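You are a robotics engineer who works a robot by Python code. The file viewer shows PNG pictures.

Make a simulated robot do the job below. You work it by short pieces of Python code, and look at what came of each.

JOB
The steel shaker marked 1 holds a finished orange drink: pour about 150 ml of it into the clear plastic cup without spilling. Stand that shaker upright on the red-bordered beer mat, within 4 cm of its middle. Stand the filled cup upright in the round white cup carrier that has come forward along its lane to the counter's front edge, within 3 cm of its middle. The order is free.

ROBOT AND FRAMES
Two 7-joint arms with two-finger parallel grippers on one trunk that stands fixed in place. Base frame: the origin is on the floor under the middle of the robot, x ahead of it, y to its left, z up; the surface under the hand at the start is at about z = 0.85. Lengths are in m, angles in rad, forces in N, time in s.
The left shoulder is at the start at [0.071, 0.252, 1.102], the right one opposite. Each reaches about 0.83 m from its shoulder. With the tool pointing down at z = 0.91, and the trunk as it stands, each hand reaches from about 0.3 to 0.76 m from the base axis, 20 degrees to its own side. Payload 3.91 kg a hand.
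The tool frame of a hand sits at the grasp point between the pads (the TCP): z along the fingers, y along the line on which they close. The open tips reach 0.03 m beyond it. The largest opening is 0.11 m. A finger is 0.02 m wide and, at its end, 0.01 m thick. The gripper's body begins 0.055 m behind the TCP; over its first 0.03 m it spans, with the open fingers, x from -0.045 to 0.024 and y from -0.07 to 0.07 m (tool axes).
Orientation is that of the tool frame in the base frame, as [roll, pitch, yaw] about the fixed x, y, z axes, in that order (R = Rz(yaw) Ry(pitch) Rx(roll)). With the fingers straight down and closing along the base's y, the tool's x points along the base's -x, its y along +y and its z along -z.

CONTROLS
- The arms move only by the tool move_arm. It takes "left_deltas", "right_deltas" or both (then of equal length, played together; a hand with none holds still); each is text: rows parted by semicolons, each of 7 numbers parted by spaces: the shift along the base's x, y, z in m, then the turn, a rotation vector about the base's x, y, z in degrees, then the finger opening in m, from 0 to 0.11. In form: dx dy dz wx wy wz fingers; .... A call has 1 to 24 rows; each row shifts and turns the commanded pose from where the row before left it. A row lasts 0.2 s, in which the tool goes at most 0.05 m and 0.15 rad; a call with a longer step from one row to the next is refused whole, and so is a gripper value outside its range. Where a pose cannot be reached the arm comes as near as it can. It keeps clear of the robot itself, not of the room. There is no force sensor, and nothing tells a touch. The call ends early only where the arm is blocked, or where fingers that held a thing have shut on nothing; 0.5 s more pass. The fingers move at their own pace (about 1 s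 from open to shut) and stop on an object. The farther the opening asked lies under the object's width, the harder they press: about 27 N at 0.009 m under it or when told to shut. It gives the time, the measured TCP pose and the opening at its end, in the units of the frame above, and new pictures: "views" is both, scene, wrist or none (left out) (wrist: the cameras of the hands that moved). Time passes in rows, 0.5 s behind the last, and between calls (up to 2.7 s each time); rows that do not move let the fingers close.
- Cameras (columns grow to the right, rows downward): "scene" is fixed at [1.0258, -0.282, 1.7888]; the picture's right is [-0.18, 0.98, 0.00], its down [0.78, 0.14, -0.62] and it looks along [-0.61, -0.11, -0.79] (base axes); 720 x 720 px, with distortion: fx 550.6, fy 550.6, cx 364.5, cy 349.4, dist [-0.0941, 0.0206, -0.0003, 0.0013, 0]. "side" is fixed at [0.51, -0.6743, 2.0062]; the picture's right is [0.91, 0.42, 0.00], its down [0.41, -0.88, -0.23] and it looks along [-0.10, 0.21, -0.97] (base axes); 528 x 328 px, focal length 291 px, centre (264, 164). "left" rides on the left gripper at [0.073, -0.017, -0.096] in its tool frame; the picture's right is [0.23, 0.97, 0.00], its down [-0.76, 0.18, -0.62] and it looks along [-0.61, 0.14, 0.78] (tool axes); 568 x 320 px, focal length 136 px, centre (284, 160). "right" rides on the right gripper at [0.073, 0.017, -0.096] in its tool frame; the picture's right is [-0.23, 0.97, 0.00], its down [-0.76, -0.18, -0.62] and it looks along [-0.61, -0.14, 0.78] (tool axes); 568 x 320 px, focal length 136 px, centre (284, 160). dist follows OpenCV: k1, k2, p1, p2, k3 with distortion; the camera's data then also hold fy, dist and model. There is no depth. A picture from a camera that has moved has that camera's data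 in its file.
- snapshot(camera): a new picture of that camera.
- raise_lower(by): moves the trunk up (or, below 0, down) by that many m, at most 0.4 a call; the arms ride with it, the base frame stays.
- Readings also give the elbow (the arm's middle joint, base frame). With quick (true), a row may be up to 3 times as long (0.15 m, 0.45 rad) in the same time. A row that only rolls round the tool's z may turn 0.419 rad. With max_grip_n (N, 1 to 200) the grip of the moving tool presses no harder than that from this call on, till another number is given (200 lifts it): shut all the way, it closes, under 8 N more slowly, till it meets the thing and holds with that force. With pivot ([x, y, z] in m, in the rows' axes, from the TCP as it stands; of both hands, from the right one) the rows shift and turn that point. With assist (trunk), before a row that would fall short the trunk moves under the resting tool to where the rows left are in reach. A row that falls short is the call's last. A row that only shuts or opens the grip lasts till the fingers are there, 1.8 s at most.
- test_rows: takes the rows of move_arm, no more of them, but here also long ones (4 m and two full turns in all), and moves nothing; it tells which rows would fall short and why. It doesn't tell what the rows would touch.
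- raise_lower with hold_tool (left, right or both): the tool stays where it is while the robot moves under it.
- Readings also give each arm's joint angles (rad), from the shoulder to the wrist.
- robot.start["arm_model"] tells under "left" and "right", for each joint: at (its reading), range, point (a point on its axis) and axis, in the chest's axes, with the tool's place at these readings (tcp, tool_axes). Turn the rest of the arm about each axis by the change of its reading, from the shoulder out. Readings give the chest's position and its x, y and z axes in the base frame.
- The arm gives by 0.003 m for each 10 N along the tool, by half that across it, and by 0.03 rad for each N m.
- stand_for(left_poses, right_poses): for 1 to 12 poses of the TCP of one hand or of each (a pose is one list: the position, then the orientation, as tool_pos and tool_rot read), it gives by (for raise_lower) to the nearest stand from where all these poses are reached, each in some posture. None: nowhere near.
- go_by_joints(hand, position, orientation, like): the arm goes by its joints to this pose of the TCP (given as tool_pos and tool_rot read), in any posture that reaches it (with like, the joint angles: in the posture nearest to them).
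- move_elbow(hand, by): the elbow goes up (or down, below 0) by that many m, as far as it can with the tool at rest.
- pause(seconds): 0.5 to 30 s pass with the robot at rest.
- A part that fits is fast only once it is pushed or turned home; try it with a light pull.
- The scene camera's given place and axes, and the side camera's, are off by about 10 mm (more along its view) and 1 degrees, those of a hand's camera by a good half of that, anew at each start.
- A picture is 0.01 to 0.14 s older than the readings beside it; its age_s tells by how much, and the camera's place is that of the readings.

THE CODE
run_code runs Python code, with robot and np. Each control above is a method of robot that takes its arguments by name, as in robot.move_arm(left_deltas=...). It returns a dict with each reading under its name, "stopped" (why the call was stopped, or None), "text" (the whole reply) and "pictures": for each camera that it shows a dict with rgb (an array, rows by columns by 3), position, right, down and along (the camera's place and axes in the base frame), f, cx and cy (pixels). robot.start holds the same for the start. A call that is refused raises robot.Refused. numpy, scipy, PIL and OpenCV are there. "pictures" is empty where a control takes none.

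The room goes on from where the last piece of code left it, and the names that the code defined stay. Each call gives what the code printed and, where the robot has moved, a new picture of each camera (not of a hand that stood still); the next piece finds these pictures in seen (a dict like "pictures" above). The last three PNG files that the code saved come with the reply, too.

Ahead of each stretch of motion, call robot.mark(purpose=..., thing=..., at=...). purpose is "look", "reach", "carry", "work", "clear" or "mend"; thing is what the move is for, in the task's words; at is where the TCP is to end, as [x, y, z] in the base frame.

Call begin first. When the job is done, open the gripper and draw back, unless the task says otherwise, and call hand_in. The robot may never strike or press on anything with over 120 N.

Request:
begin()

```text
The code runs in /workdir/runs/start0.
time: 0.0
left_tool_pos: [0.4311, -0.0375, 1.2484]
left_tool_rot: [3.141, 0.001, 3.142]
left_width: 0.1099
left_joint angles: [2.684, -0.002, -1.311, 1.143, 2.058, -2.011, 1.337]
left_elbow: [0.342, 0.2249, 1.296]
right_tool_pos: [0.2851, -0.3243, 1.2593]
right_tool_rot: [-3.141, -0.001, 3.139]
right_width: 0.1098
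right_joint angles: [0.586, 2.196, 0.763, 1.927, -0.616, 1.946, -2.351]
right_elbow: [0.0791, -0.5093, 1.3126]
trunk travel left (down, up): [-0.366, 0.148]
chest position: [0.0536, -0.0015, 1.1124]
chest axes: [[0.8691, 0.0002, -0.4946], [-0.0002, 1.0, 0.0], [0.4946, 0.0001, 0.8691]]
at 0 s; pictures: scene, right, left, side
```

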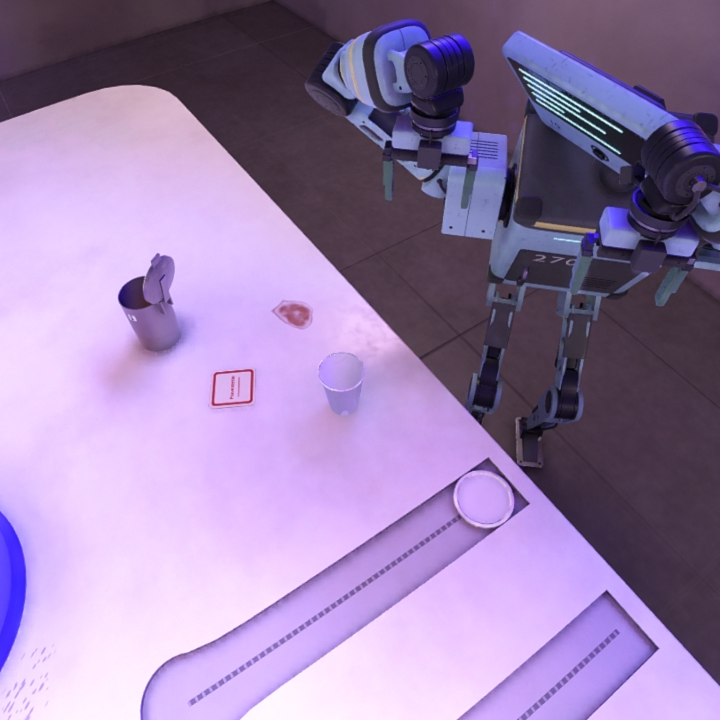

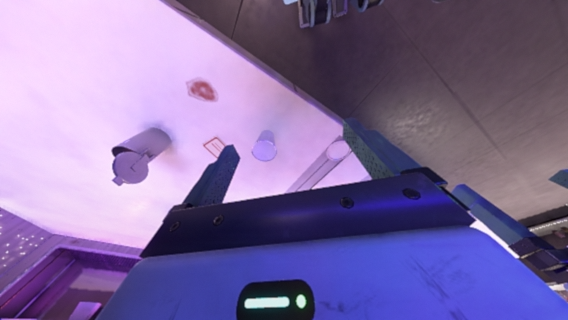

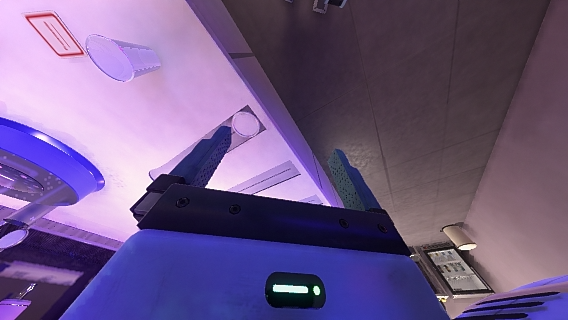

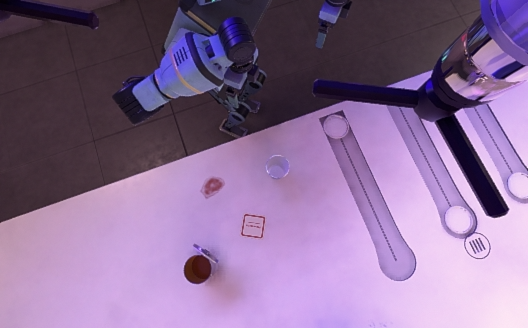

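```python
import numpy as np, cv2
from PIL import Image
S=robot.start
print(S.keys())
for k,v in S['pictures'].items():
    print(k,{a:(b if a!='rgb' else b.shape) for a,b in v.items()})
print(S['arm_model'])
def crop(p,box,sc,name):
    im=Image.fromarray(p['rgb']).crop(box); im=im.resize((im.width*sc,im.height*sc),Image.BICUBIC); im.save(name)
P0=S['pictures']
crop(P0['scene'],(100,235,220,365),8,'a.png')
crop(P0['scene'],(195,285,385,425),6,'b.png')
crop(P0['side'],(165,100,365,300),5,'c.png')
```

```text
dict_keys(['stopped', 'text', 'time', 'left_tool_pos', 'left_tool_rot', 'left_width', 'left_joint angles', 'left_elbow', 'right_tool_pos', 'right_tool_rot', 'right_width', 'right_joint angles', 'right_elbow', 'trunk travel left (down, up)', 'chest position', 'chest axes', 'pictures', 'arm_model'])
scene {'position': array([ 1.0258, -0.282 ,  1.7888]), 'right': array([-0.1798,  0.9837,  0.    ]), 'down': array([ 0.7754,  0.1417, -0.6153]), 'along': array([-0.6053, -0.1106, -0.7883]), 'f': 550.6, 'cx': 364.5, 'cy': 349.4, 'fy': 550.6, 'dist': array([-0.0941,  0.0206, -0.0003,  0.0013,  0.    ]), 'model': 'radial', 'age_s': 0.053, 'rgb': (720, 720, 3)}
right {'position': array([ 0.212 , -0.3074,  1.3551]), 'right': array([2.269e-01, 9.740e-01, 1.000e-04]), 'down': array([ 0.7616, -0.1775,  0.6233]), 'along': array([ 0.6071, -0.1412, -0.782 ]), 'f': 135.5, 'cx': 284.0, 'cy': 160.0, 'age_s': 0.05, 'rgb': (320, 568, 3)}
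left {'position': array([ 0.359 , -0.0523,  1.3448]), 'right': array([-2.302e-01,  9.732e-01, -1.000e-04]), 'down': array([0.7619, 0.1803, 0.6221]), 'along': array([ 0.6054,  0.1431, -0.783 ]), 'f': 135.5, 'cx': 284.0, 'cy': 160.0, 'age_s': 0.038, 'rgb': (320, 568, 3)}
side {'position': array([ 0.51  , -0.6743,  2.0062]), 'right': array([0.9075, 0.42  , 0.    ]), 'down': array([ 0.409 , -0.8836, -0.2279]), 'along': array([-0.0957,  0.2069, -0.9737]), 'f': 291.2, 'cx': 264.0, 'cy': 164.0, 'age_s': 0.047, 'rgb': (328, 528, 3)}
{'left': {'at': [2.68484, -0.00122, -1.31127, 1.14267, 2.05774, -2.0101, 1.33692], 'range': [[-1.15192, 2.96706], [-0.40143, 2.56563], [-2.56563, 2.56563], [0.03491, 2.51327], [-2.86234, 2.86234], [-2.00713, 2.00713], [-3.00197, 3.00197]], 'point': [[0.02, 0.182, 0.0], [0.02, 0.252, 0.0], [0.064, 0.2519, 0.0896], [0.1598, 0.2226, 0.3021], [0.1721, 0.1481, 0.3718], [0.1665, -0.0357, 0.471], [0.1937, -0.0357, 0.4232]], 'axis': [[0.0, -1.0, 0.0], [-0.8975, 0.0, 0.441], [-0.441, 0.0012, -0.8975], [0.8673, -0.2566, -0.4265], [0.0269, 0.8798, -0.4746], [-0.8451, -0.2335, -0.4808], [-0.4946, 0.0006, 0.8691]], 'slides': [False, False, False, False, False, False, False], 'tcp': [0.2605, -0.0358, 0.3058], 'tool_axes': [[-0.8691, -0.0018, -0.4946], [-0.0013, 1.0, -0.0014], [0.4946, -0.0006, -0.8691]]}, 'right': {'at': [0.58591, 2.19615, 0.76219, 1.92702, -0.61628, 1.94552, -2.35061], 'range': [[-1.15192, 2.96706], [-0.40143, 2.56563], [-2.56563, 2.56563], [0.03491, 2.51327], [-2.86234, 2.86234], [-2.00713, 2.00713], [-3.00197, 3.00197]], 'point': [[0.02, -0.182, 0.0], [0.02, -0.252, 0.0], [-0.0123, -0.3329, 0.0487], [-0.0789, -0.5097, 0.1883], [-0.0468, -0.4632, 0.2742], [0.0341, -0.325, 0.4083], [0.0613, -0.325, 0.3605]], 'axis': [[0.0, -1.0, 0.0], [-0.8332, 0.0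, -0.5529], [-0.3237, -0.8108, 0.4878], [-0.8996, 0.4234, 0.1068], [0.3876, 0.6615, 0.642], [-0.6178, 0.7033, -0.3517], [0.4948, 0.0, -0.869]], 'slides': [False, False, False, False, False, False, False], 'tcp': [0.1281, -0.325, 0.2432], 'tool_axes': [[-0.869, 0.0002, -0.4948], [0.0001, 1.0, 0.0001], [0.4948, 0.0, -0.869]]}}
at 0 s; pictures: a.png, b.png, c.png
```

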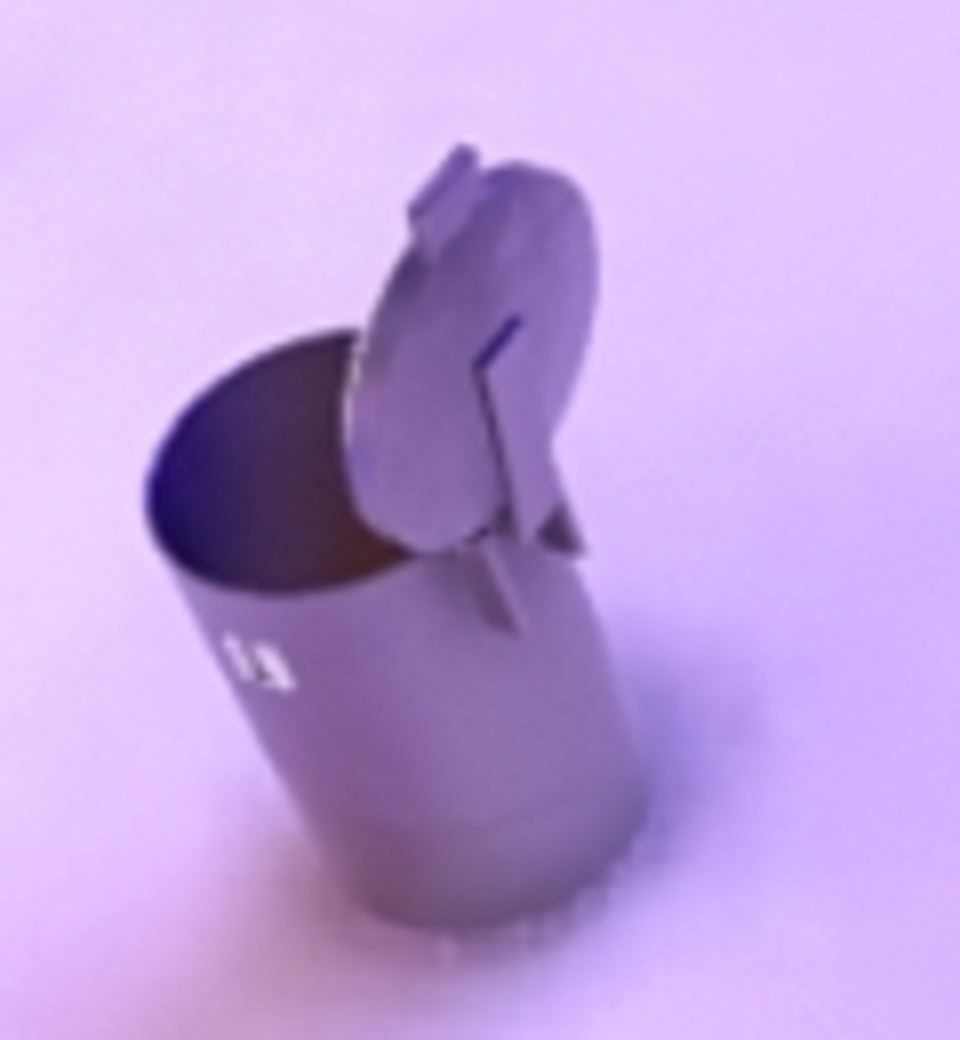

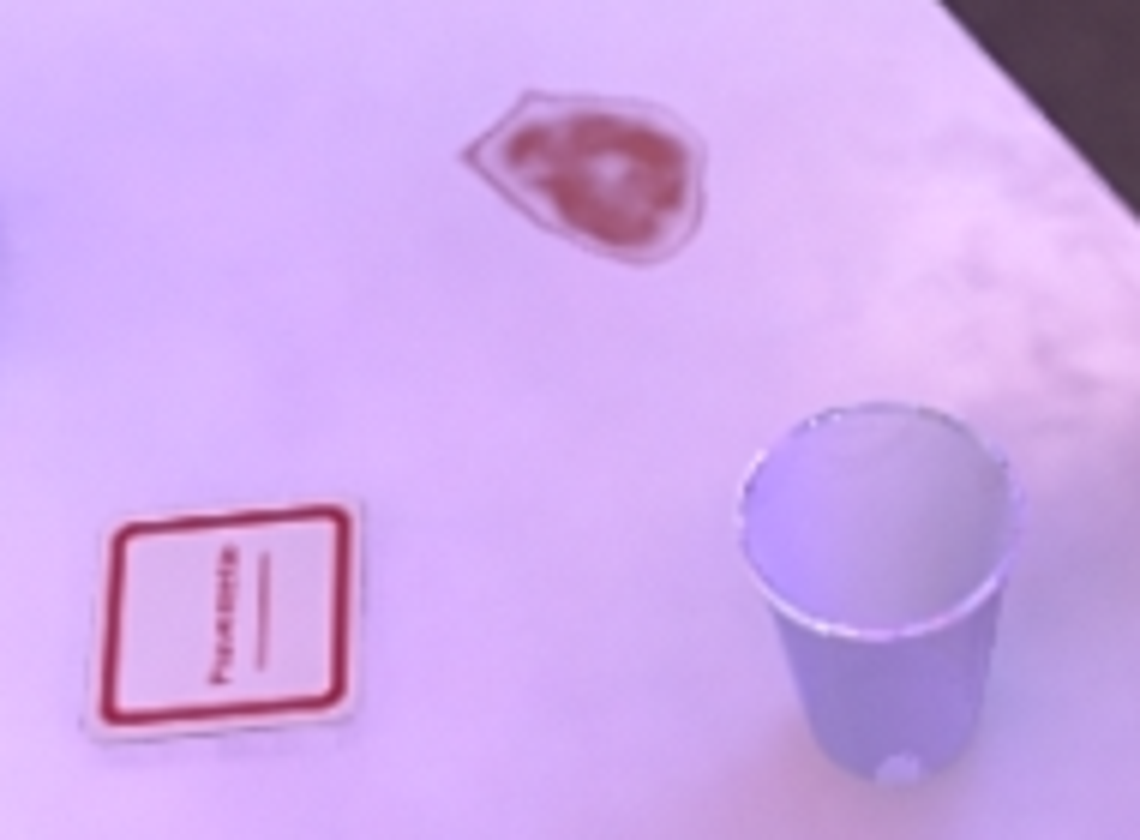

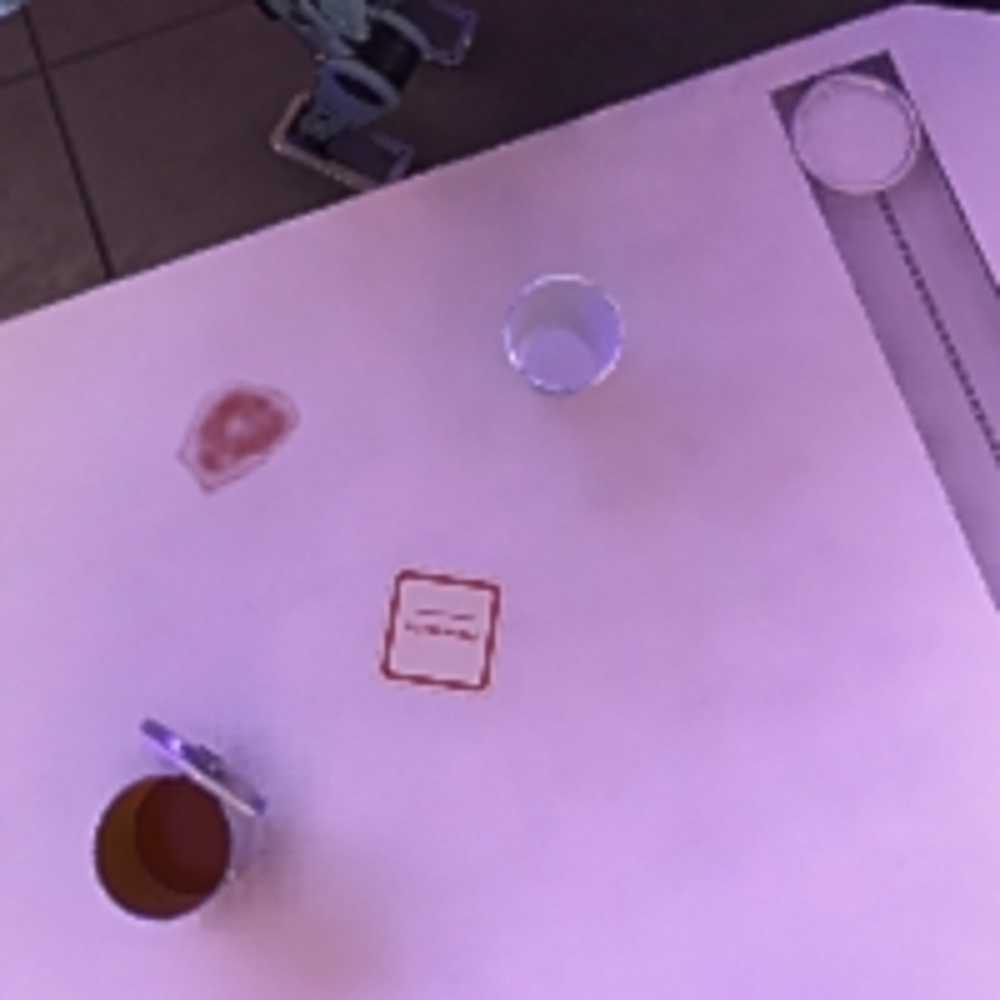

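```python
def avg(cam,n=6):
    ps=[robot.snapshot(camera=cam)['pictures'][cam] for i in range(n)]
    p=dict(ps[-1]); st=np.stack([q['rgb'].astype(float) for q in ps]); print(cam,st.std(0).mean())
    p['rgb']=st.mean(0).round().astype(np.uint8); p['fl']=st.mean(0); return p
A={c:avg(c) for c in ['scene','side','left','right']}
def ray(p,u,v):
    x=(u-p['cx'])/p['f']; y=(v-p['cy'])/p.get('fy',p['f'])
    if 'dist' in p:
        K=np.array([[p['f'],0,p['cx']],[0,p['fy'],p['cy']],[0,0,1]])
        x,y=cv2.undistortPoints(np.array([[[u,v]]],float),K,p['dist'])[0,0]
    d=p['along']+x*p['right']+y*p['down']; return d/np.linalg.norm(d)
def onz(p,u,v,z):
    d=ray(p,u,v); return p['position']+d*(z-p['position'][2])/d[2]
def proj(p,X):
    X=np.atleast_2d(X)-p['position']; z=X@p['along']; x=X@p['right']/z; y=X@p['down']/z
    if 'dist' in p:
        k1,k2,p1,p2,k3=p['dist']; r2=x*x+y*y; s=1+k1*r2+k2*r2**2+k3*r2**3
        x,y=x*s+2*p1*x*y+p2*(r2+2*x*x), y*s+p1*(r2+2*y*y)+2*p2*x*y
    return np.stack([p['cx']+p['f']*x,p['cy']+p.get('fy',p['f'])*y],1)
def tri(obs):
    M=np.zeros((3,3));b=np.zeros(3)
    for p,u,v in obs:
        d=ray(p,u,v);Q=np.eye(3)-np.outer(d,d);M+=Q;b+=Q@p['position']
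    X=np.linalg.solve(M,b);return X,[np.round(proj(p,X)[0]-[u,v],1) for p,u,v in obs]
crop(A['right'],(95,60,375,200),5,'a.png')
crop(A['left'],(10,0,290,160),5,'b.png')
crop(A['scene'],(430,440,550,550),8,'c.png')
print(tri([(A['scene'],233,388),(A['side'],253.3,226)]))
print(tri([(A['scene'],341.5,371.5),(A['side'],277.6,166.7)]))
print(tri([(A['scene'],484,499),(A['side'],336.2,126.5)]))
```

```text
scene 0.6331959653217747
side 0.6640279700317984
left 5.093438409280259
right 4.002463590476462
(array([ 0.45921445, -0.66569025,  0.85406471]), [array([-2.7,  1.1]), array([-0.3, -1.6])])
(array([ 0.45376631, -0.43533075,  0.96219525]), [array([-3. ,  1.4]), array([-0.2, -1.7])])
(array([ 0.60201361, -0.14450385,  0.84107762]), [array([-2.9,  1.4]), array([-0.1, -1.4])])
at 0 s; pictures: a.png, b.png, c.png
```

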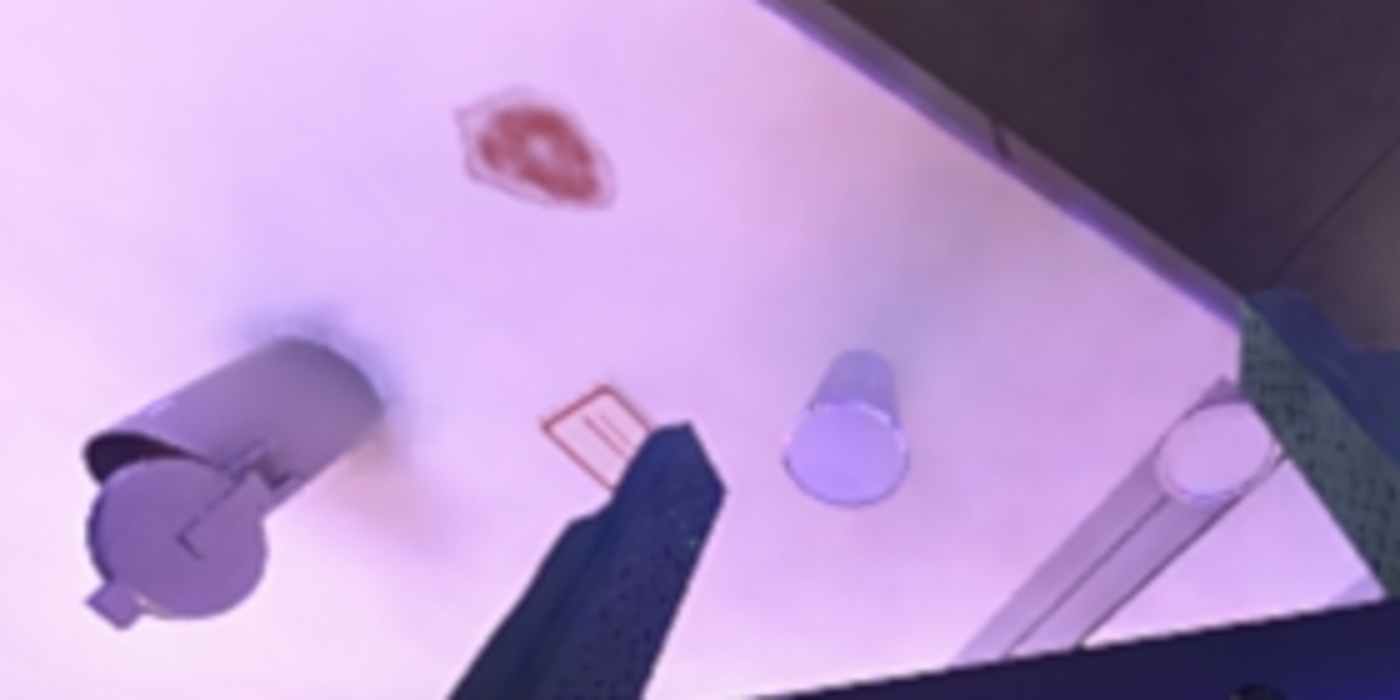

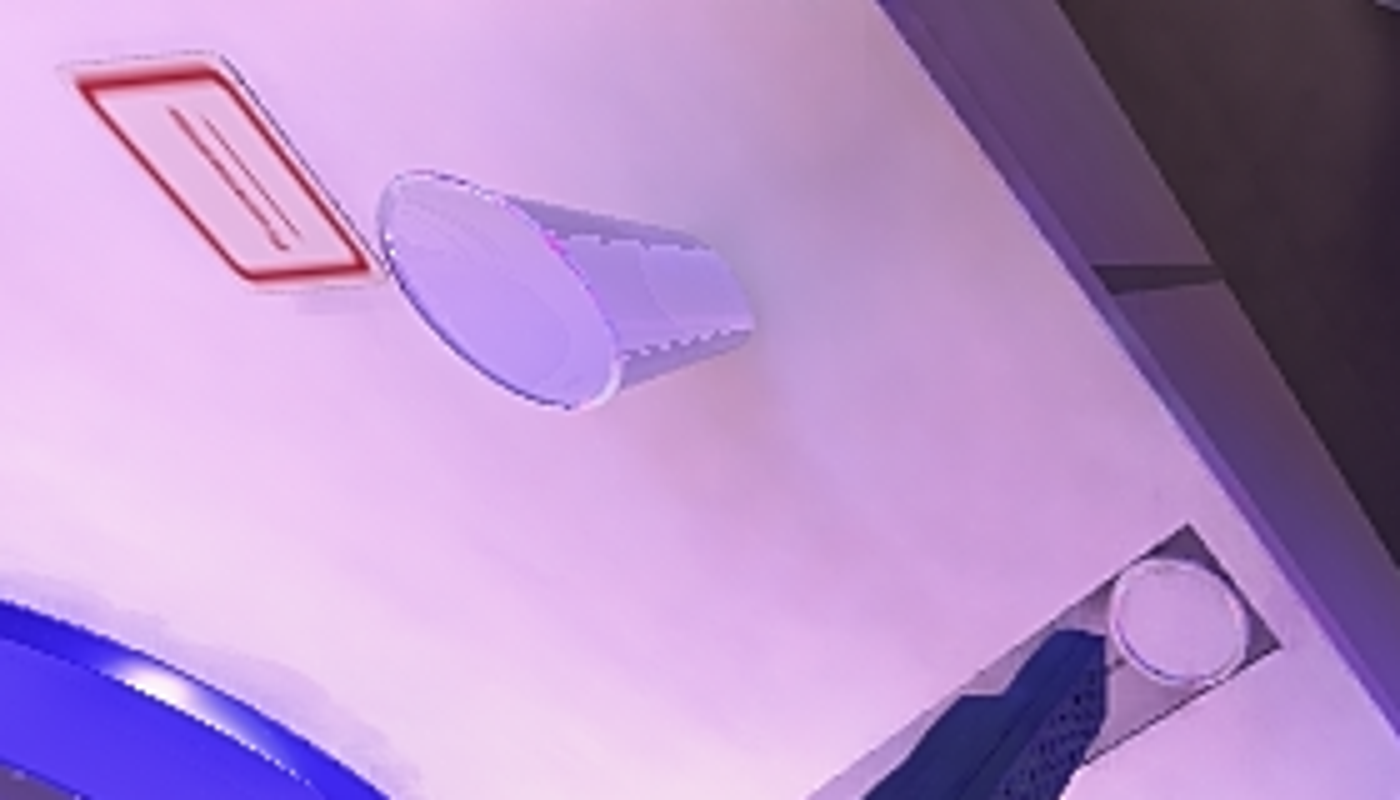

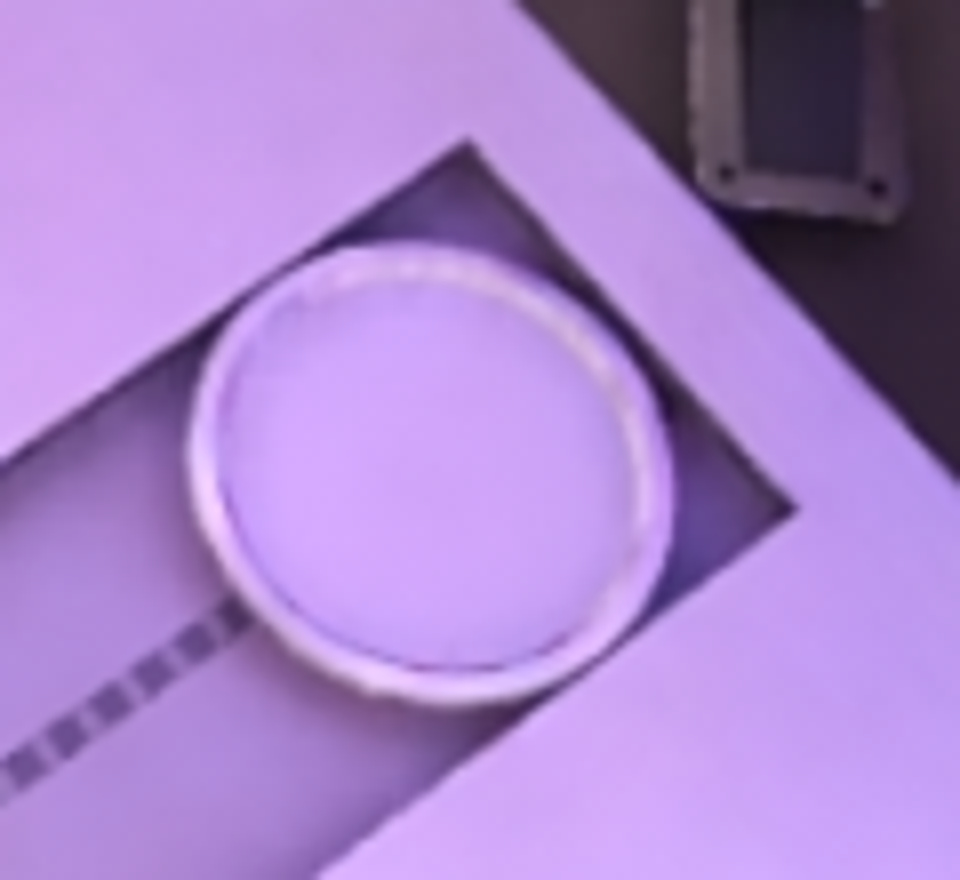

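```python
from PIL import ImageDraw
def cropg(p,box,sc,pts=None,step=10,lines=None,gain=None):
    a=p['rgb']
    if gain is not None:
        b=p.get('fl',a.astype(float)); s=b[box[1]:box[3],box[0]:box[2]]
        lo=np.percentile(s,gain[0],axis=(0,1));hi=np.percentile(s,gain[1],axis=(0,1))
        a=np.clip((b-lo)/(hi-lo)*255,0,255).astype(np.uint8)
    im=Image.fromarray(a).crop(box); im=im.resize((im.width*sc,im.height*sc),Image.BICUBIC)
    d=ImageDraw.Draw(im)
    for u in range((box[0]//step+1)*step,box[2],step):
        d.line([((u-box[0])*sc,0),((u-box[0])*sc,8)],fill='yellow'); d.text(((u-box[0])*sc+2,8),str(u),fill=(0,120,0))
    for v in range((box[1]//step+1)*step,box[3],step):
        d.line([(0,(v-box[1])*sc),(8,(v-box[1])*sc)],fill='yellow'); d.text((10,(v-box[1])*sc-5),str(v),fill=(0,120,0))
    if pts is not None:
        for u,v in pts:
            x,y=(u-box[0])*sc,(v-box[1])*sc; d.ellipse([x-1.2,y-1.2,x+1.2,y+1.2],fill=(0,255,0))
    return im
def montage(ims,name):
    W=sum(i.width for i in ims);H=max(i.height for i in ims);m=Image.new('RGB',(W,H));x=0
    for i in ims: m.paste(i,(x,0));x+=i.width
    m.save(name)
montage([cropg(A['side'],(175,235,230,295),14),cropg(A['side'],(255,145,300,190),14)],'a.png')
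montage([cropg(A['scene'],(370,110,500,220),6),cropg(A['scene'],(570,200,720,320),6)],'b.png')
montage([cropg(A['right'],(100,115,185,195),12)],'c.png')
```

```text
at 0 s; pictures: a.png, b.png, c.png
```

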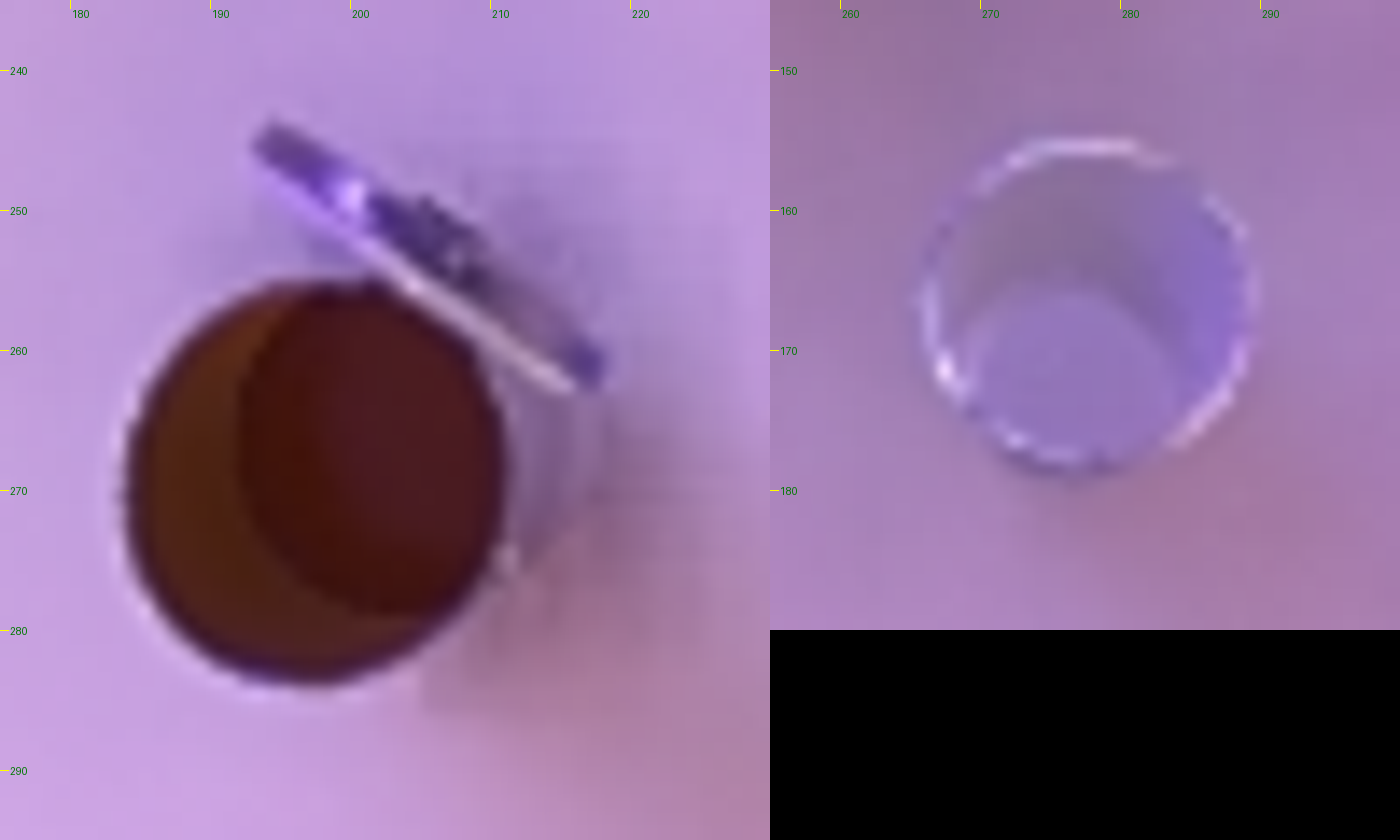

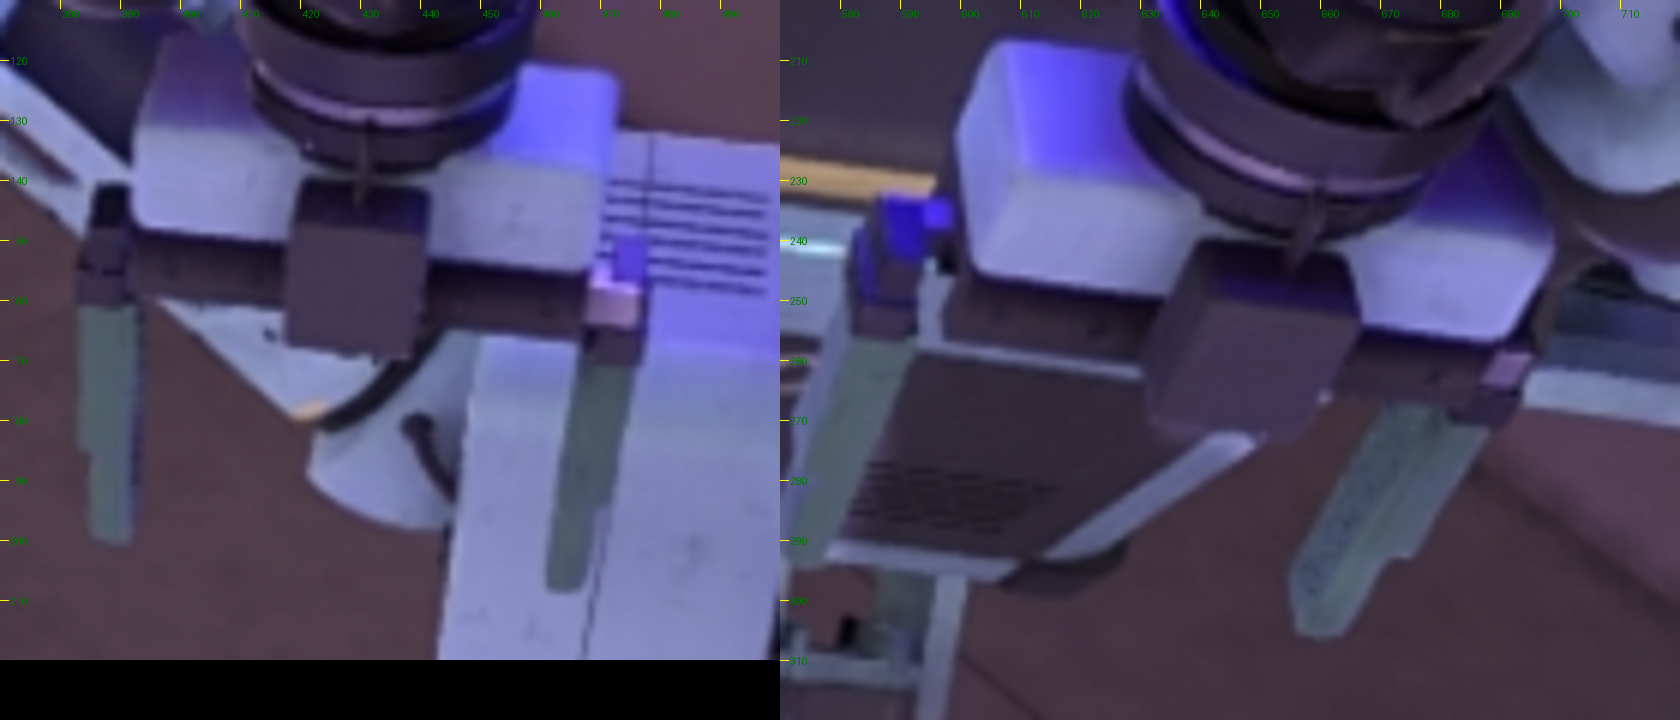

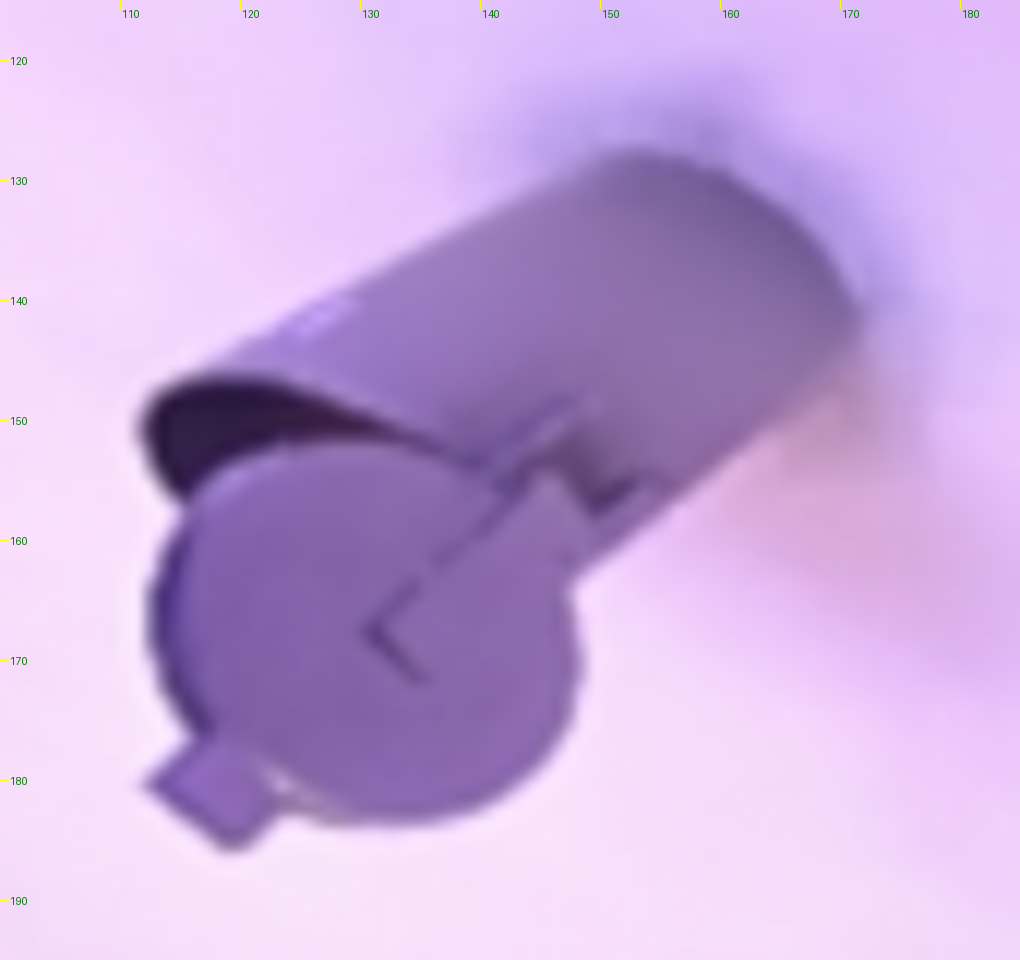

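```python
from scipy.spatial.transform import Rotation as Ro
from scipy.optimize import least_squares
np.set_printoptions(precision=4,suppress=True,linewidth=160)
F={'scene':[(215.0,372.8),(252.7,370.2),(251.5,402.2),(212.7,404.8),(296.7,313.7),(272,310.8),(283.3,300.3),(488.5,457.3),(529.9,503.8)],
'side':[(245.2,214.4),(265,216.8),(262.4,237.6),(241.8,235.2),(212.4,185.6),(206.6,198.2),(201,190.6),(319.2,118.6),(342.6,110.2)],
'right':[(203.4,90.4),(203.8,145.4),(216.4,137.2),(186.4,82),(340,135.6)],
'left':[(25.2,16.4),(52.4,14),(84,53.6),(59.4,55.6),(247.8,104.8),(266.2,129.4)]}
for c in F:
    print(c)
    for u,v in F[c]: print('  ',(u,v),onz(A[c],u,v,0.85))
def Rm(rpy): return Ro.from_euler('xyz',rpy).as_matrix()
for h in ['right','left']:
    R=Rm(S[h+'_tool_rot']);p=np.array(S[h+'_tool_pos'])
    for s in (-1,1):
        X=p+R@[0,s*0.06,0.03]; print(h,s,proj(A['scene'],X),proj(A['side'],X),proj(A['right'],X),proj(A['left'],X))
montage([cropg(A['side'],(300,0,370,60),10),cropg(A['scene'],(560,250,700,320),6)],'a.png')
montage([cropg(A['side'],(300,90,528,300),5)],'b.png')
montage([cropg(A['scene'],(560,570,680,690),6),cropg(A['left'],(215,150,335,215),7)],'c.png')
```

```text
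scene
   (215.0, 372.8) [ 0.4233 -0.7128  0.85  ]
   (252.7, 370.2) [ 0.4022 -0.6359  0.85  ]
   (251.5, 402.2) [ 0.4793 -0.6143  0.85  ]
   (212.7, 404.8) [ 0.5    -0.6902  0.85  ]
   (296.7, 313.7) [ 0.2311 -0.5846  0.85  ]
   (272, 310.8) [ 0.2325 -0.643   0.85  ]
   (283.3, 300.3) [ 0.1961 -0.6262  0.85  ]
   (488.5, 457.3) [ 0.5172 -0.137   0.85  ]
   (529.9, 503.8) [ 0.5978 -0.0583  0.85  ]
side
   (245.2, 214.4) [ 0.4147 -0.6437  0.85  ]
   (265, 216.8) [ 0.489  -0.6195  0.85  ]
   (262.4, 237.6) [ 0.513  -0.6953  0.85  ]
   (241.8, 235.2) [ 0.4371 -0.7205  0.85  ]
   (212.4, 185.6) [ 0.246  -0.5962  0.85  ]
   (206.6, 198.2) [ 0.2482 -0.6508  0.85  ]
   (201, 190.6) [ 0.2139 -0.6332  0.85  ]
   (319.2, 118.6) [ 0.5255 -0.1514  0.85  ]
   (342.6, 110.2) [ 0.6015 -0.0742  0.85  ]
right
   (203.4, 90.4) [ 0.2491 -0.5958  0.85  ]
   (203.8, 145.4) [ 0.4444 -0.7229  0.85  ]
   (216.4, 137.2) [ 0.4203 -0.6475  0.85  ]
   (186.4, 82) [ 0.2143 -0.6353  0.85  ]
   (340, 135.6) [ 0.5304 -0.1417  0.85  ]
left
   (25.2, 16.4) [ 0.4405 -0.7065  0.85  ]
   (52.4, 14) [ 0.4196 -0.6361  0.85  ]
   (84, 53.6) [ 0.494  -0.6108  0.85  ]
   (59.4, 55.6) [ 0.5158 -0.6831  0.85  ]
   (247.8, 104.8) [ 0.5292 -0.1432  0.85  ]
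   (266.2, 129.4) [ 0.6074 -0.0659  0.85  ]
right -1 [[384.3232 200.7942]] [[235.3403 104.4927]] [[232.4522 151.8735]] [[21502.1992 13203.3785]]
right 1 [[457.2207 209.4016]] [[253.271   70.4714]] [[342.0181 129.9708]] [[-1375.3352 -1297.4972]]
left -1 [[563.3767 291.5189]] [[319.605   45.9648]] [[447.7402 188.616 ]] [[223.7496 128.3398]]
left 1 [[646.3769 302.9037]] [[334.0662  15.5283]] [[544.0853 176.2114]] [[333.6972 150.9982]]
at 0 s; pictures: a.png, b.png, c.png
```

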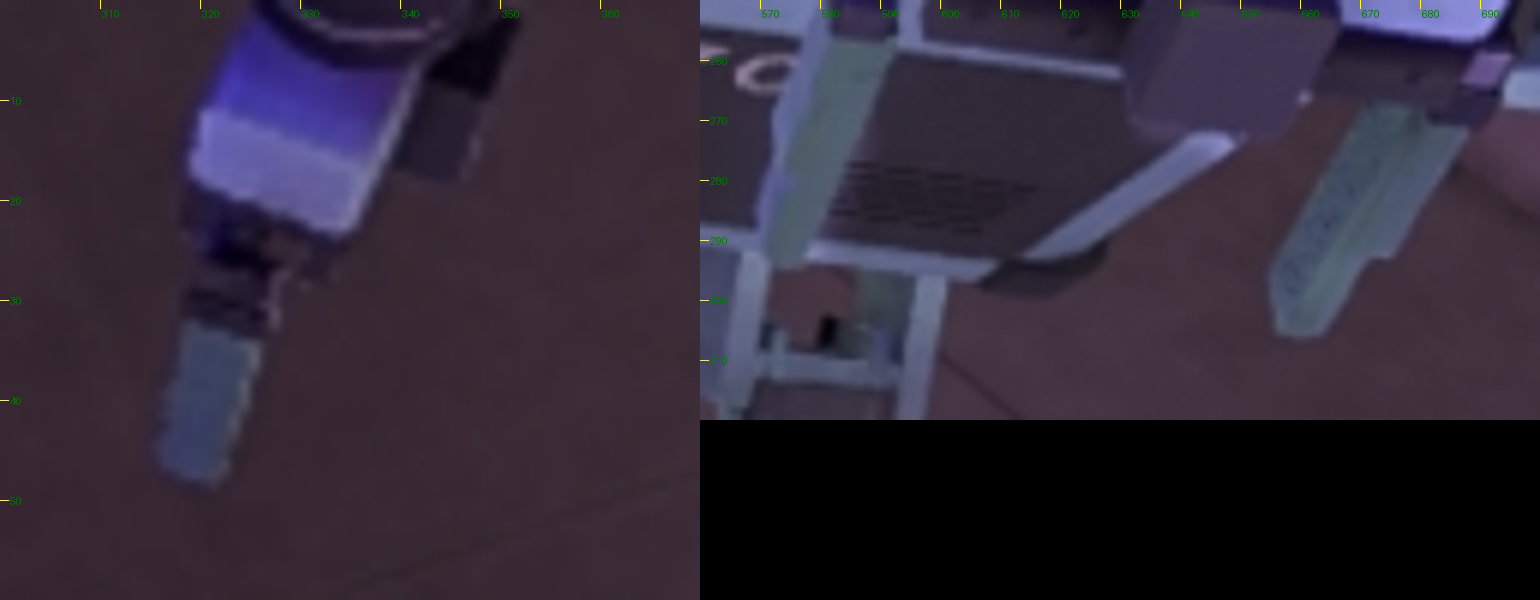

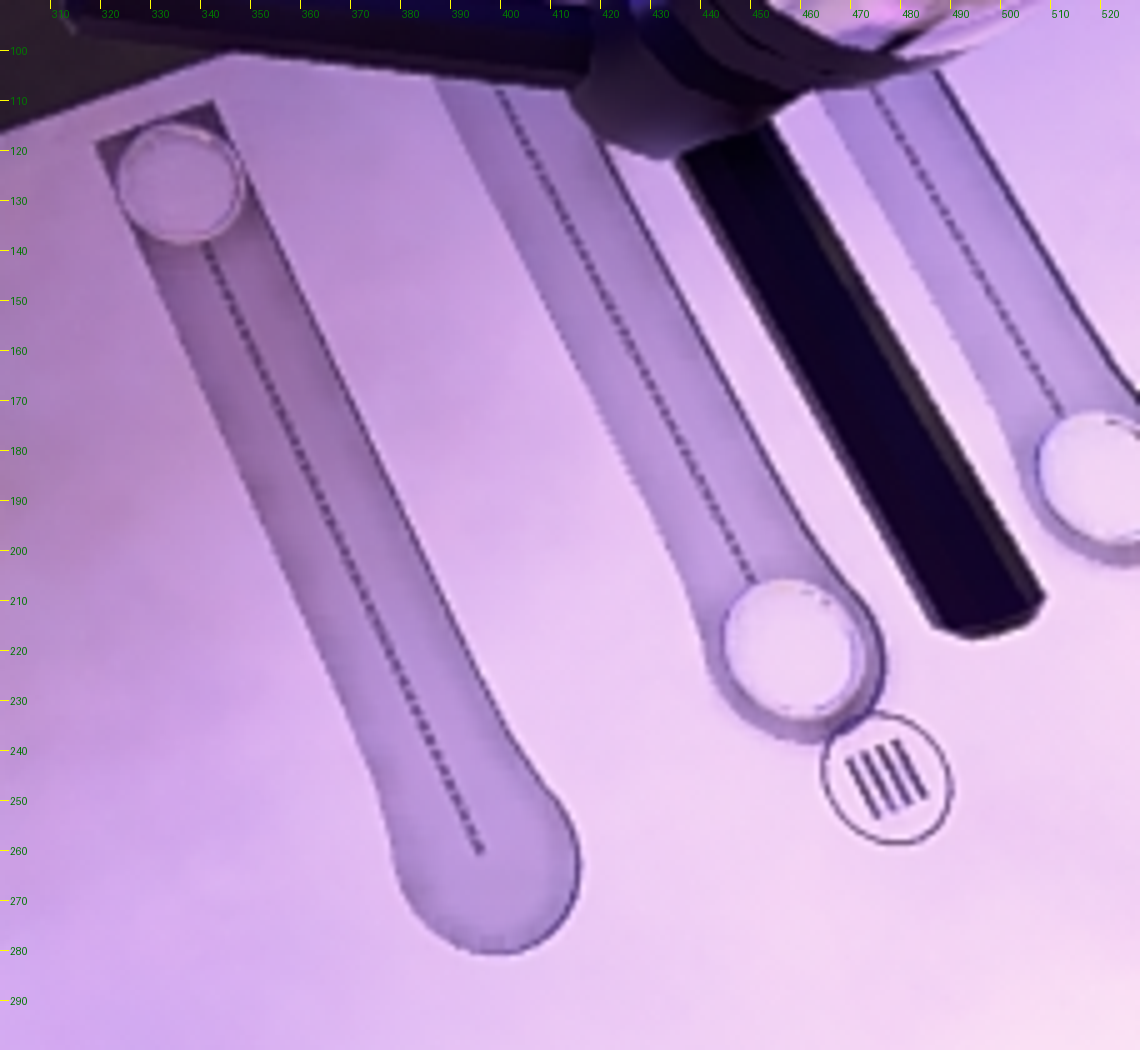

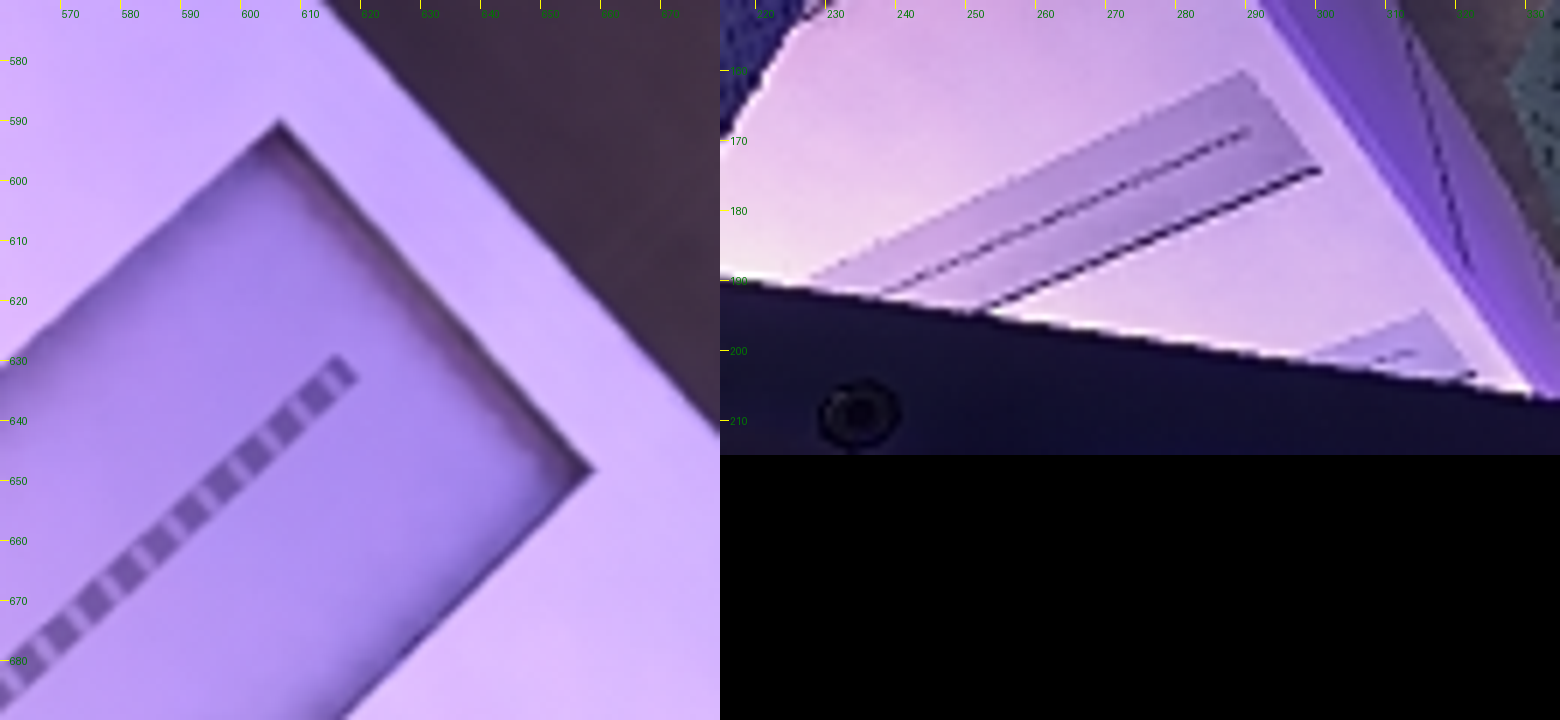

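```python
def cv_(pts,box,sc,off=0): return [((x-off)/sc+box[0],y/sc+box[1]) for x,y in pts]
PT={'m1':{'scene':(215.0,372.8),'side':(241.8,235.2),'right':(203.8,145.4),'left':(25.2,16.4)},
'm2':{'scene':(252.7,370.2),'side':(245.2,214.4),'right':(216.4,137.2),'left':(52.4,14)},
'm3':{'scene':(251.5,402.2),'side':(265,216.8),'left':(84,53.6)},
'm4':{'scene':(212.7,404.8),'side':(262.4,237.6),'left':(59.4,55.6)},
'hole':{'scene':(296.7,313.7),'side':(212.4,185.6),'right':(203.4,90.4)},
'tip2':{'scene':(283.3,300.3),'side':(201,190.6),'right':(186.4,82)},
'l1':{'scene':(488.5,457.3),'side':(319.2,118.6),'right':(340,135.6),'left':(247.8,104.8)},
'l2':{'scene':(529.9,503.8),'side':(342.6,110.2),'left':(266.2,129.4)},
'l3':{'scene':(606.7,589.5),'left':(290,160)},
'l4':{'scene':(659.5,648.3),'left':(301.2,174.2)}}
CI={'srim':{'scene':cv_([(145,495),(160,445),(200,395),(260,352),(320,331),(355,329),(160,545),(200,578),(250,594),(300,595),(350,583),(400,560)],(100,235),8),
 'side':cv_([(125,490),(135,420),(170,355),(230,302),(300,282),(370,280),(470,345),(500,410),(507,470),(490,550),(450,615),(390,665),(310,686),(230,672),(165,615),(135,555)],(175,235),14),
 'right':cv_([(140,428),(155,393),(200,375),(240,373),(300,387),(370,415),(440,447),(155,470),(180,503)],(100,115),12)},
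'sbase':{'scene':cv_([(380,905),(420,922),(460,927),(510,917),(570,885),(620,850),(645,810)],(100,235),8),
 'right':cv_([(600,158),(635,147),(690,160),(750,190),(810,240),(850,295),(862,325)],(100,115),12)},
'crim':{'scene':cv_([(740,515),(760,460),(810,422),(880,406),(960,425),(1005,465),(1020,515),(1005,565),(960,610),(885,635),(820,625),(770,590)],(195,285),6),
 'side':cv_([(930,300),(945,372),(1015,440),(1075,460),(1190,432),(1240,360),(1250,300),(1235,220),(1150,158),(1085,146),(1020,160),(985,185)],(255,145),14,770),
 'right':cv_([(785,455),(800,420),(845,401),(890,420),(908,460),(890,492),(850,506),(805,490)],(95,60),5),
 'left':cv_([(380,220),(395,183),(425,174),(500,197),(555,240),(600,305),(618,365),(605,398),(570,407),(500,380),(440,325),(395,262)],(10,0),5)},
'cbase':{'scene':cv_([(830,760),(860,779),(895,785),(940,775),(970,745)],(195,285),6),
 'side':cv_([(965,350),(1000,305),(1065,287),(1130,310),(1170,370)],(255,145),14,770),
 'right':cv_([(835,360),(860,350),(888,362)],(95,60),5),
 'left':cv_([(715,250),(740,285),(753,320)],(10,0),5)},
'car':{'scene':cv_([(187,450),(215,340),(300,260),(400,240),(520,268),(620,345),(672,460),(655,580),(570,675),(450,708),(320,672),(220,570)],(430,440),8),
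 'left':cv_([(1108,612),(1125,572),(1165,558),(1220,578),(1250,630),(1232,672),(1190,686),(1135,660)],(10,0),5),
 'side':cv_([(115,180),(135,138),(180,122),(225,140),(246,185),(228,228),(185,246),(135,226)],(300,90),5)}}
def tp(h,v,r=S): return np.array(r[h+'_tool_pos'])+Rm(r[h+'_tool_rot'])@np.array(v)
KN=[('scene',tp('right',[-0.006,-0.0595,0.03]),(388.5,200.5),(0.8,2)),('scene',tp('right',[-0.006,0.0595,0.03]),(464,208.5),(0.8,2)),
('scene',tp('left',[-0.006,-0.0595,0.03]),(574.3,294.5),(1,2)),('scene',tp('left',[-0.006,0.0595,0.03]),(660,306),(1,2)),
('side',tp('left',[0,-0.063,0.03]),(319,48),(0.8,0.8))]
def adj(p,d):
    q=dict(p); B=np.stack([p['right'],p['down'],p['along']],1)
    B2=B@Ro.from_rotvec(d[3:]).as_matrix(); q['position']=p['position']+B@d[:3]
    q['right'],q['down'],q['along']=B2.T; return q
TH=np.linspace(0,2*np.pi,181)
def circ(c,r,n=None): 
    t=TH if n is None else np.linspace(0,2*np.pi,n)
    return np.array(c)+r*np.stack([np.cos(t),np.sin(t),0*t],1)
def cdist(P,pts):
    out=[]
    a=P[:-1];e=P[1:]-a;L=(e**2).sum(1)
    for q in pts:
        t=np.clip(((q-a)*e).sum(1)/L,0,1);d=q-a-t[:,None]*e;n=np.linalg.norm(d,axis=1);i=n.argmin()
        out.append(n[i]*np.sign(e[i,0]*d[i,1]-e[i,1]*d[i,0]))
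    return np.array(out)
cams=['scene','side','right','left']; VW={c:(c,A[c]) for c in cams}
names=list(PT)
def unpack(x):
    D={c:x[6*i:6*i+6] for i,c in enumerate(cams)}
    C={k:adj(p,D[c]) for k,(c,p) in VW.items()}
    zt=x[24];g=x[25:39]
    cs={'srim':([g[0],g[1],zt+g[2]],g[3]),'sbase':([g[0],g[1],zt],g[4]),'crim':([g[5],g[6],zt+g[7]],g[8]),'cbase':([g[5],g[6],zt],g[9]),'car':([g[10],g[11],zt+g[12]],g[13])}
    pts={n:np.array([*x[39+2*i:41+2*i],zt+(0.002 if n[0]=='m' else 0)]) for i,n in enumerate(names)}
    return D,C,zt,cs,pts
def res(x):
    D,C,zt,cs,pts=unpack(x);r=[]
    for c in cams:
        k=1 if c in('scene','side') else 0.55
        r+=list(D[c][:3]/(np.array([.006,.006,.010])*k))+list(D[c][3:]/(0.011*k))
    r.append((zt-0.85)/0.005)
    for n in names:
        for c,uv in PT[n].items(): r+=list((proj(C[c],pts[n])[0]-uv)/0.6)
    for n in CI:
        for c,uv in CI[n].items(): r+=list(cdist(proj(C[c],circ(*cs[n])),np.array(uv))/0.6)
    for c,X,uv,s in KN: r+=list((proj(C[c],X)[0]-uv)/np.array(s))
    return np.array(r)
x0=np.r_[np.zeros(24),0.85,0.33,-0.89,0.15,0.045,0.04,0.46,-0.44,0.11,0.04,0.03,0.6,-0.14,0,0.05,np.concatenate([onz(A['scene'],*PT[n]['scene'],0.85)[:2] for n in names])]
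sol=least_squares(res,x0,x_scale=0.01,loss='soft_l1');X=sol.x
D,C,zt,cs,pts=unpack(X);sd=np.sqrt(np.diag(np.linalg.inv(sol.jac.T@sol.jac)))
print(np.sqrt((res(X)**2).mean()),D,zt,sd[24:39]);print(cs);print(pts);print(res(X)[-10:])
```

```text
0.5344510504487656 {'scene': array([ 0.0032, -0.0082,  0.0171, -0.0094, -0.0126, -0.0003]), 'side': array([ 0.0001, -0.0023,  0.0018,  0.0018, -0.    ,  0.0026]), 'right': array([-0.0031, -0.0007,  0.0046,  0.0029, -0.003 ,  0.005 ]), 'left': array([-0.0018, -0.0034, -0.0048, -0.0009, -0.0126, -0.0032])} 0.8596056259815598 [0.0043 0.0036 0.0047 0.0018 0.0005 0.0012 0.0023 0.0021 0.0015 0.0004 0.0006 0.0023 0.0019 0.0019 0.0005]
{'srim': ([np.float64(0.3592540541637166), np.float64(-0.8688507983189286), np.float64(0.9964476284288155)], np.float64(0.04537495118175522)), 'sbase': ([np.float64(0.3592540541637166), np.float64(-0.8688507983189286), np.float64(0.8596056259815598)], np.float64(0.043105316419579695)), 'crim': ([np.float64(0.4561392329275559), np.float64(-0.43759654074213006), np.float64(0.9697535669671513)], np.float64(0.04207770117267649)), 'cbase': ([np.float64(0.4561392329275559), np.float64(-0.43759654074213006), np.float64(0.8596056259815598)], np.float64(0.02802527678291491)), 'car': ([np.float64(0.6022585989534878), np.float64(-0.1549835849200267), np.float64(0.8567291983416281)], np.float64(0.053958228484920844))}
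{'m1': array([ 0.4343, -0.714 ,  0.8616]), 'm2': array([ 0.4125, -0.6402,  0.8616]), 'm3': array([ 0.4876, -0.6172,  0.8616]), 'm4': array([ 0.5092, -0.6912,  0.8616]), 'hole': array([ 0.2465, -0.5908,  0.8596]), 'tip2': array([ 0.2132, -0.6301,  0.8596]), 'l1': array([ 0.5227, -0.1518,  0.8596]), 'l2': array([ 0.6   , -0.0749,  0.8596]), 'l3': array([0.7268, 0.0526, 0.8596]), 'l4': array([0.8042, 0.1305, 0.8596])}
[ 1.195  -0.3477 -0.2913 -0.01   -0.3905 -0.3267 -0.8911 -0.2143 -0.036  -0.3654]
at 0 s; pictures: none, as the robot has not moved
```

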